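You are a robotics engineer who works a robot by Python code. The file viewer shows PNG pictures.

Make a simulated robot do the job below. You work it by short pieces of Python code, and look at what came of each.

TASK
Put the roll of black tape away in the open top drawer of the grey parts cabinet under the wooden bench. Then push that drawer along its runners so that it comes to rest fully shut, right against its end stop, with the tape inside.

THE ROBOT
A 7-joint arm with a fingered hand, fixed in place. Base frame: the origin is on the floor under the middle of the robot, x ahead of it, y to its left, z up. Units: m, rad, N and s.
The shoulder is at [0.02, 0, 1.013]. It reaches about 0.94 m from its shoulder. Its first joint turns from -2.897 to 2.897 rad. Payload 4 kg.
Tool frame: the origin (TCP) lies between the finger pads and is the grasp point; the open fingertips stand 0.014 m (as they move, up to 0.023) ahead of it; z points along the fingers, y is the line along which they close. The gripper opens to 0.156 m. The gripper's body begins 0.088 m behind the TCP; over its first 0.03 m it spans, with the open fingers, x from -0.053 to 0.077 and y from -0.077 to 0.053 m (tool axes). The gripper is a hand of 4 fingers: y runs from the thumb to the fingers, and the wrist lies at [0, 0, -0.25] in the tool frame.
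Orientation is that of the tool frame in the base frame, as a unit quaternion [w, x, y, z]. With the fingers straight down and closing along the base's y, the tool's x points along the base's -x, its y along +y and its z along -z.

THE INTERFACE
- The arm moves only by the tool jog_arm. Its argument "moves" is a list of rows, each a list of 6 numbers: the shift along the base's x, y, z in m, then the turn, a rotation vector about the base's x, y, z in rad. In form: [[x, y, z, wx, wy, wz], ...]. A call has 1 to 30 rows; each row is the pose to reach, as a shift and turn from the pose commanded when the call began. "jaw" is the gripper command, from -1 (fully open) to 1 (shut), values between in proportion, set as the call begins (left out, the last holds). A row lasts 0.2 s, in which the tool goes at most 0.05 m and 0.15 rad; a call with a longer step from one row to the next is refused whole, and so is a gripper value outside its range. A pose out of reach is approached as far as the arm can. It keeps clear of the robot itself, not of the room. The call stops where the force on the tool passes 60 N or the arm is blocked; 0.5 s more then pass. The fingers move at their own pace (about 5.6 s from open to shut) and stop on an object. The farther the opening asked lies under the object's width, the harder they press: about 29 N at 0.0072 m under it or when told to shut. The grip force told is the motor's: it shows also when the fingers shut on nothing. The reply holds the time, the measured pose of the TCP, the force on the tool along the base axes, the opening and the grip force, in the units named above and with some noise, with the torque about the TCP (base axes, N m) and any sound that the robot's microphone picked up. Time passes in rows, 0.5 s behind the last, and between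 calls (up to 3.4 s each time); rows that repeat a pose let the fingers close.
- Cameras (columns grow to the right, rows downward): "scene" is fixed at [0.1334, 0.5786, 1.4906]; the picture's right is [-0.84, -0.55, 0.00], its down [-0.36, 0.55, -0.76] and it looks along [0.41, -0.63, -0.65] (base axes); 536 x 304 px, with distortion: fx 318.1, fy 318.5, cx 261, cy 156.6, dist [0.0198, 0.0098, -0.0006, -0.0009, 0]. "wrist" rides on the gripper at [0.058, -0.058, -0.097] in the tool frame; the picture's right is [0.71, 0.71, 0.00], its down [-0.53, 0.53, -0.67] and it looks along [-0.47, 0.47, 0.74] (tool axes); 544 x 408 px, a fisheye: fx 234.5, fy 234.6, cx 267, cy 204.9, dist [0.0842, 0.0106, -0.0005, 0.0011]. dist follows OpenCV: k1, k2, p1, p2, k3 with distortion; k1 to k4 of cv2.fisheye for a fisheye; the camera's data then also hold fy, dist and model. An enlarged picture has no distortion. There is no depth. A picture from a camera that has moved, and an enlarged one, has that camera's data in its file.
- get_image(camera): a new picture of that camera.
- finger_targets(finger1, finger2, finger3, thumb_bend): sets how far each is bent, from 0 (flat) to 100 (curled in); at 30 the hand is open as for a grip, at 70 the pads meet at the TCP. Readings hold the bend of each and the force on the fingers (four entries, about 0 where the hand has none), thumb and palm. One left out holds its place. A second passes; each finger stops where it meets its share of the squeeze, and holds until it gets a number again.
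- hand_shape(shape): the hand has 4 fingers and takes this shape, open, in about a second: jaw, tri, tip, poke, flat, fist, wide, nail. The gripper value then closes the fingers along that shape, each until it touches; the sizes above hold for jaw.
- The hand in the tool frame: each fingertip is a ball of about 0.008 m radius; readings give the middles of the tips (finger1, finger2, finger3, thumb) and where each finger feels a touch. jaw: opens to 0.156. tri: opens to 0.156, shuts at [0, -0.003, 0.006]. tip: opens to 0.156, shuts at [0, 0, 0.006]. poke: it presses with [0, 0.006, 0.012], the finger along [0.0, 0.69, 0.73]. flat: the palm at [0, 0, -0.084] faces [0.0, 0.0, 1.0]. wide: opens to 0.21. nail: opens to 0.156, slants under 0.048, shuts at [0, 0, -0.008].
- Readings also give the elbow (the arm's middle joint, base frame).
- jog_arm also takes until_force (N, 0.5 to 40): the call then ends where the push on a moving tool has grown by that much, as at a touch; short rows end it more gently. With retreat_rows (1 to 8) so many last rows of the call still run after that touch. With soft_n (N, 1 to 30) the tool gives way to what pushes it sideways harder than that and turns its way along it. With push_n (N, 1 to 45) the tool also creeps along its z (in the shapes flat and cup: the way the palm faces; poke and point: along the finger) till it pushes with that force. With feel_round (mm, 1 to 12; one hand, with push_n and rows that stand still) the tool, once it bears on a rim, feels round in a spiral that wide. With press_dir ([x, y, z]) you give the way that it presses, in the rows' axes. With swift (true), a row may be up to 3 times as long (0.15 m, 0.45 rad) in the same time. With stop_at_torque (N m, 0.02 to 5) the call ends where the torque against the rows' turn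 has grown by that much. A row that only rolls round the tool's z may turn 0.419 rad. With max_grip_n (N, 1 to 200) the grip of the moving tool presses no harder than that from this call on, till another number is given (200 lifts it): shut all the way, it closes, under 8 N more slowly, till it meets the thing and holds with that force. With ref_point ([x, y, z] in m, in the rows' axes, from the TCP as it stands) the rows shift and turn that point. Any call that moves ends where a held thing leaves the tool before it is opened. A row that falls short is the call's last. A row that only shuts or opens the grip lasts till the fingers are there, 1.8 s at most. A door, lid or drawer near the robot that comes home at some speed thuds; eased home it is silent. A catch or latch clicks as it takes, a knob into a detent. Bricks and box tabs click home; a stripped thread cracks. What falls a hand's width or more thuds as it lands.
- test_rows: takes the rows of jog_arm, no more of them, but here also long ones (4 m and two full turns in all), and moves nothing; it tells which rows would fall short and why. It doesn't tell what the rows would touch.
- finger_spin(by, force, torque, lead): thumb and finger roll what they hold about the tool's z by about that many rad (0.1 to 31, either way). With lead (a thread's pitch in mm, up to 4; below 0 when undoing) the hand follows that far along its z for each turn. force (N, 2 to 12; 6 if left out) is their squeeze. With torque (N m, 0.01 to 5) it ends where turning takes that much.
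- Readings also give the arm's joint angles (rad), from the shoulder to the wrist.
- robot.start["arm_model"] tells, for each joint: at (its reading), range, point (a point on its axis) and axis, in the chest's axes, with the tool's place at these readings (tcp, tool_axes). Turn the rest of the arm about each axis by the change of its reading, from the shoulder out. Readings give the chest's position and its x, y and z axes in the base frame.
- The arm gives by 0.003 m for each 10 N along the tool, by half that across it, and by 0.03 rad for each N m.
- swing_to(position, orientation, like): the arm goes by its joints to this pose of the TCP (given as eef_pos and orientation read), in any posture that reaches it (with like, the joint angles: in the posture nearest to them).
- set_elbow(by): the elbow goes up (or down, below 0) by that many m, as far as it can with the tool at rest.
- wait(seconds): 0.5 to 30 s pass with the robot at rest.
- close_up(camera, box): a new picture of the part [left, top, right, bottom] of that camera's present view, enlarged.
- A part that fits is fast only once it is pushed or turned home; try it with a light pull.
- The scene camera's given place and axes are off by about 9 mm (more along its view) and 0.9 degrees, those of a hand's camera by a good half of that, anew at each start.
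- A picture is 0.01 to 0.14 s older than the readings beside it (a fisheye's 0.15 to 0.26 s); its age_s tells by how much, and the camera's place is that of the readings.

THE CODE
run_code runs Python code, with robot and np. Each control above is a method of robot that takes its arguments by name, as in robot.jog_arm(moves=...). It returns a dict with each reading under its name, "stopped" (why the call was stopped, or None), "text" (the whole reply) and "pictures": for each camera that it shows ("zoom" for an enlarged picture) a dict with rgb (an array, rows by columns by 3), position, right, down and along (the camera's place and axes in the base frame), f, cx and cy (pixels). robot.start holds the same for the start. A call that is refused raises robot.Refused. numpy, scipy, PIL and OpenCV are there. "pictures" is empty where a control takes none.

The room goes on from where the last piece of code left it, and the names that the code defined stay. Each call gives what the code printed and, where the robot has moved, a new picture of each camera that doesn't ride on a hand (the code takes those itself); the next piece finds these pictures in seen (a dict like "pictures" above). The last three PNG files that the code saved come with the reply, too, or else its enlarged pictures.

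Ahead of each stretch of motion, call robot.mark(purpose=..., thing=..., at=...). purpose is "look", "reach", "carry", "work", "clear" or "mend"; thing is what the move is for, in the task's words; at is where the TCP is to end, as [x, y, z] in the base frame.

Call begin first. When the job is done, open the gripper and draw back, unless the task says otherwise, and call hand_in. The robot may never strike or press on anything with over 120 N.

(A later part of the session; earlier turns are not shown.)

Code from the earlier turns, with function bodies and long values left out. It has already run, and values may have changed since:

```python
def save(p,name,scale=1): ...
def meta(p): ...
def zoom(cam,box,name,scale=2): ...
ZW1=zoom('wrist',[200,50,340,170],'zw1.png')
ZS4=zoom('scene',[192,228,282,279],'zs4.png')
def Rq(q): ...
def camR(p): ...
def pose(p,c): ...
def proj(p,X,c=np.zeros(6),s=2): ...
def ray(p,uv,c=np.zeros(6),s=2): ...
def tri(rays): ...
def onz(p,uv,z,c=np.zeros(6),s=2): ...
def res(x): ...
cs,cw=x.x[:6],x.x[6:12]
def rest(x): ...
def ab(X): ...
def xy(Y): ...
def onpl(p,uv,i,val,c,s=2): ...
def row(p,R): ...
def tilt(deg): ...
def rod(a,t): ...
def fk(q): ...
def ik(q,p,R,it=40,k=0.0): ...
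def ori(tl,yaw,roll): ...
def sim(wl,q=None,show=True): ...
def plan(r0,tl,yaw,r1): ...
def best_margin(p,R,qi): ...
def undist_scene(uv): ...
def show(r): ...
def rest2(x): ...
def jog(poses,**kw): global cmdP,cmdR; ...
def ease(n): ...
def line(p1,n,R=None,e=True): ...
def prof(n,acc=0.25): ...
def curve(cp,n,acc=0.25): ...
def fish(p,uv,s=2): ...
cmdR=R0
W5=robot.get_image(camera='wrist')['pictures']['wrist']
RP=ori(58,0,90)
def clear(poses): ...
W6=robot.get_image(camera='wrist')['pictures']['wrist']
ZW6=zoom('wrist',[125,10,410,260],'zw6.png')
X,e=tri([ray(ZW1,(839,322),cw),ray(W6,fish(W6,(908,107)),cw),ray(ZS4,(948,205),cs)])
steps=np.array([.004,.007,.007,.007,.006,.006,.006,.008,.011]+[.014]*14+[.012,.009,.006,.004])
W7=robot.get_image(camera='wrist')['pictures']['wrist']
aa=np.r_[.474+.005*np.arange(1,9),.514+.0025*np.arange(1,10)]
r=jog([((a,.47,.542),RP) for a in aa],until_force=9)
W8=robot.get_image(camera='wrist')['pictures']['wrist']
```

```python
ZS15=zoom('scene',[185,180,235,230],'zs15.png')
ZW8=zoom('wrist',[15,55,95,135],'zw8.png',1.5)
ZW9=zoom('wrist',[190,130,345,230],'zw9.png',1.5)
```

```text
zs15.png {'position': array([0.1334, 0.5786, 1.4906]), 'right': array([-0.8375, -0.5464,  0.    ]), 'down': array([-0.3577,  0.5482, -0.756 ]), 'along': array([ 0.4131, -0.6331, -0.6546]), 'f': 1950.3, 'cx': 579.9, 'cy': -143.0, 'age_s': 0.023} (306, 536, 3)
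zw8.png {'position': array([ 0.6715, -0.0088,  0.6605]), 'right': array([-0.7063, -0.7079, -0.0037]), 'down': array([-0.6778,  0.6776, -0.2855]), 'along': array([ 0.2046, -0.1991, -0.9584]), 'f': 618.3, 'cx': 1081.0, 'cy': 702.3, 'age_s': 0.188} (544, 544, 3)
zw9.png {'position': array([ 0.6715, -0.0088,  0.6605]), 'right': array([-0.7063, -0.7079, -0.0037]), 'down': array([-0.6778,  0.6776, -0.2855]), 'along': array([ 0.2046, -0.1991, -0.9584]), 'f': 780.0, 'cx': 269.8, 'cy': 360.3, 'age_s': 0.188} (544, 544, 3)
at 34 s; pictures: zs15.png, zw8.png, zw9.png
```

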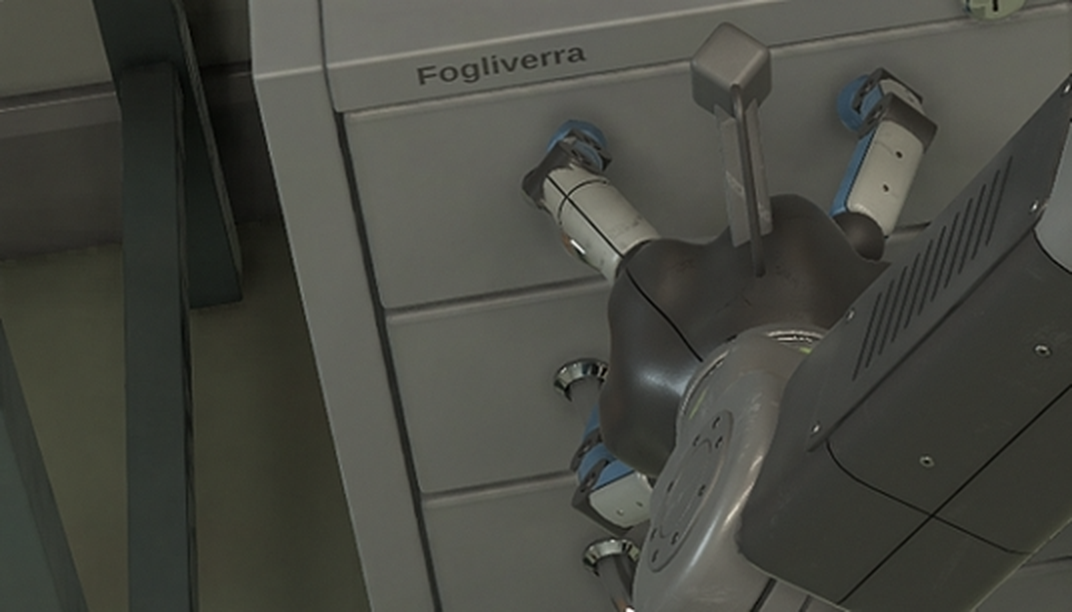

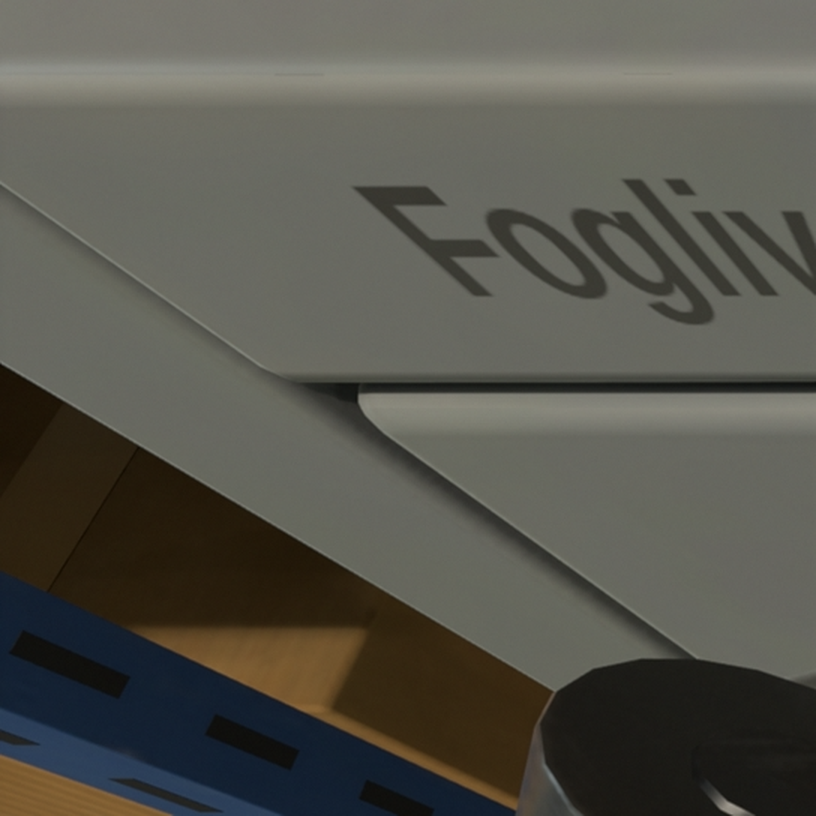

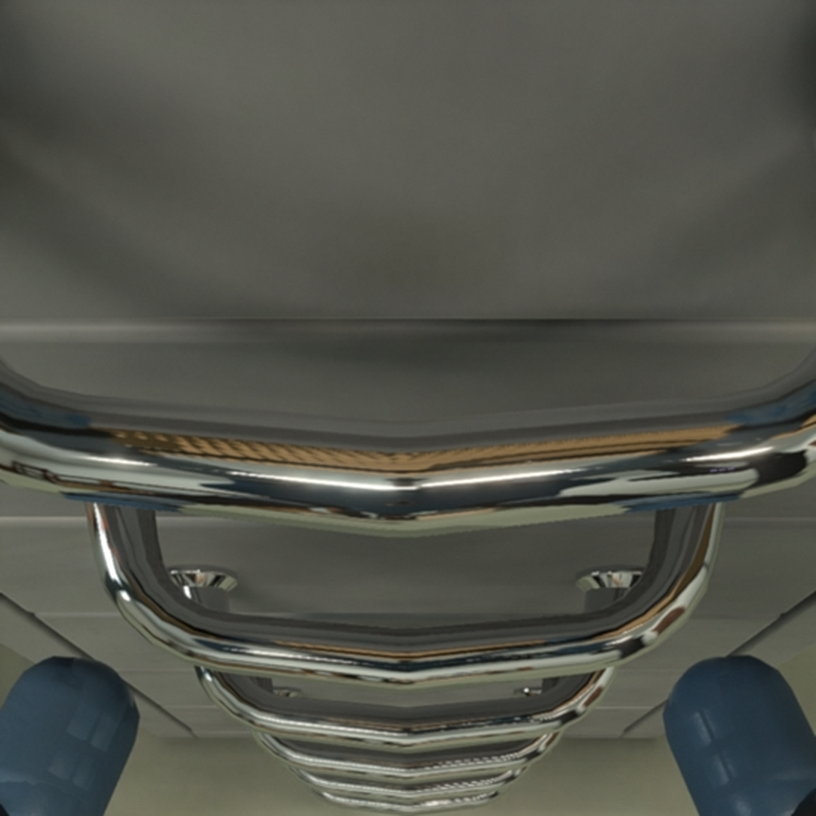

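```python
E=np.array([.37,.47,.575])
robot.mark(purpose='clear',thing='top drawer of the grey parts cabinet',at=[float(v) for v in xy(E)])
path,s=curve([(.44,.47,.542),E],9,acc=.2)
r=jog([(p,cmdR) for p in path],jaw=-1); print(r['text'])
W9=robot.get_image(camera='wrist')['pictures']['wrist']; save(W9,'w9.png',2)
ZS16=zoom('scene',[185,180,235,230],'zs16.png')
S9=robot.get_image(camera='scene')['pictures']['scene']; save(S9,'s9.png',2.5)
```

```text
t 36.1 stop None ab [0.3714 0.4699 0.5742] quat [0.001, 0.619, -0.619, 0.483] F(ab) [ 0.6 -0.4 -0.4] w 0.1558 g 0.1
  q [-0.379, 1.375, 0.12, 1.449, 1.375, -1.033, 1.958] elb [0.14  0.316 1.04 ] bend [30.0, 30.0, 30.0, 30.0] ff [0.0, 0.0, 0.0, 0.0, 0.1, 0.0]
clock: 36.1
eef_pos: [0.5949, 0.0697, 0.5742]
orientation: [0.001, 0.619, -0.619, 0.483]
ft_force: [0.1, -0.7, -0.4]
torque: [0.02, -0.01, 0.02]
gripper_width: 0.1558
grasp_force: 0.1
shape: jaw
bend: [30.0, 30.0, 30.0, 30.0]
finger forces: [0.0, 0.0, 0.0, 0.0, 0.1, 0.0]
fingertips: [[0.0861, 0.0005, 0.0062], [-0.0001, 0.0866, 0.006], [-0.0867, -0.0002, 0.0057], [0.0, -0.0862, 0.0062]]
joint angles: [-0.379, 1.375, 0.12, 1.449, 1.375, -1.033, 1.958]
elbow: [0.3222, 0.1247, 1.0404]
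joints allow a turn about the tool's z of: [1.047, -4.887]
chest position: [0.0008, 0.0005, 1.0137]
chest axes: [[1.0, 0.0, 0.0], [0.0, 1.0, 0.0], [0.0, 0.0, 1.0]]
zs16.png {'position': array([0.1334, 0.5786, 1.4906]), 'right': array([-0.8375, -0.5464,  0.    ]), 'down': array([-0.3577,  0.5482, -0.756 ]), 'along': array([ 0.4131, -0.6331, -0.6546]), 'f': 1950.3, 'cx': 579.9, 'cy': -143.0, 'age_s': 0.03} (306, 536, 3)
at 36 s; pictures: scene, w9.png, zs16.png, s9.png
```

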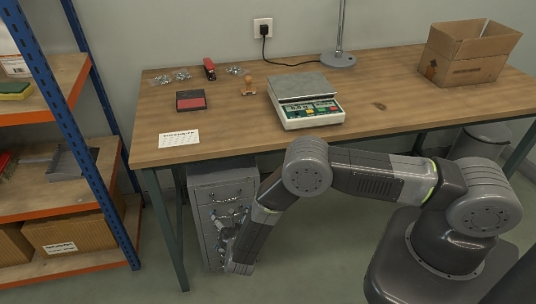

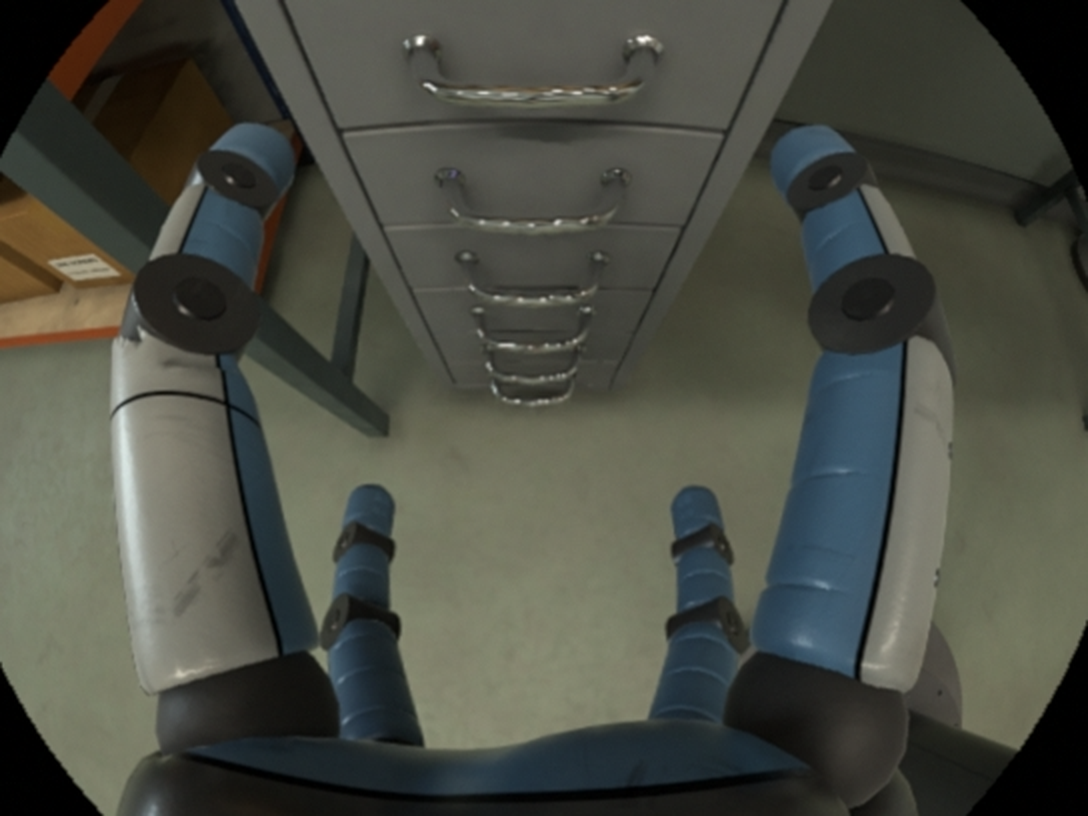

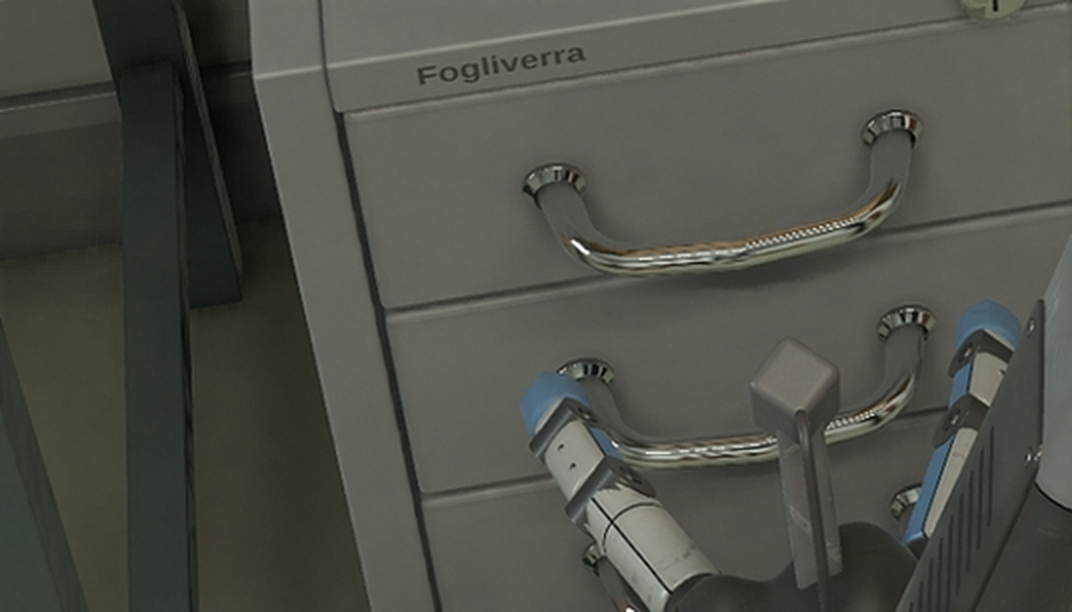

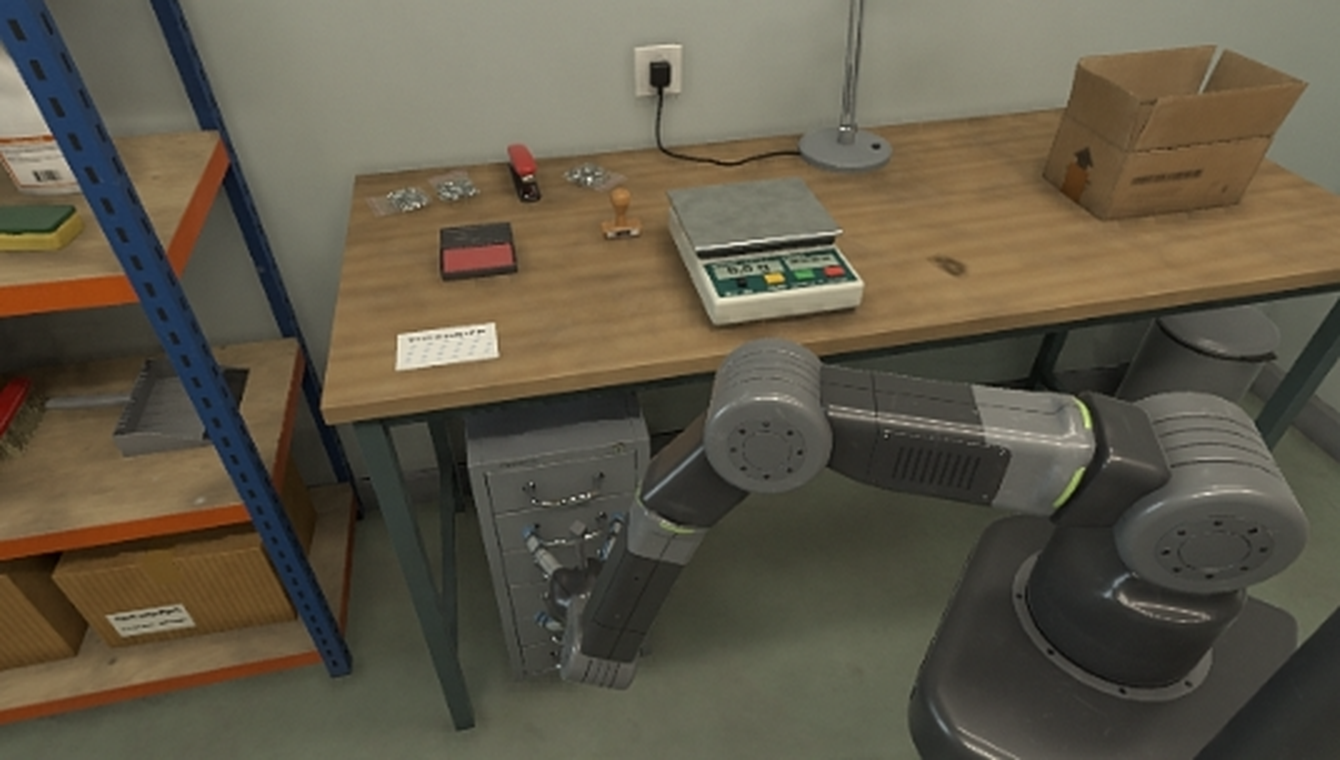

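Request:
hand_in()

```text
Handed in.
```

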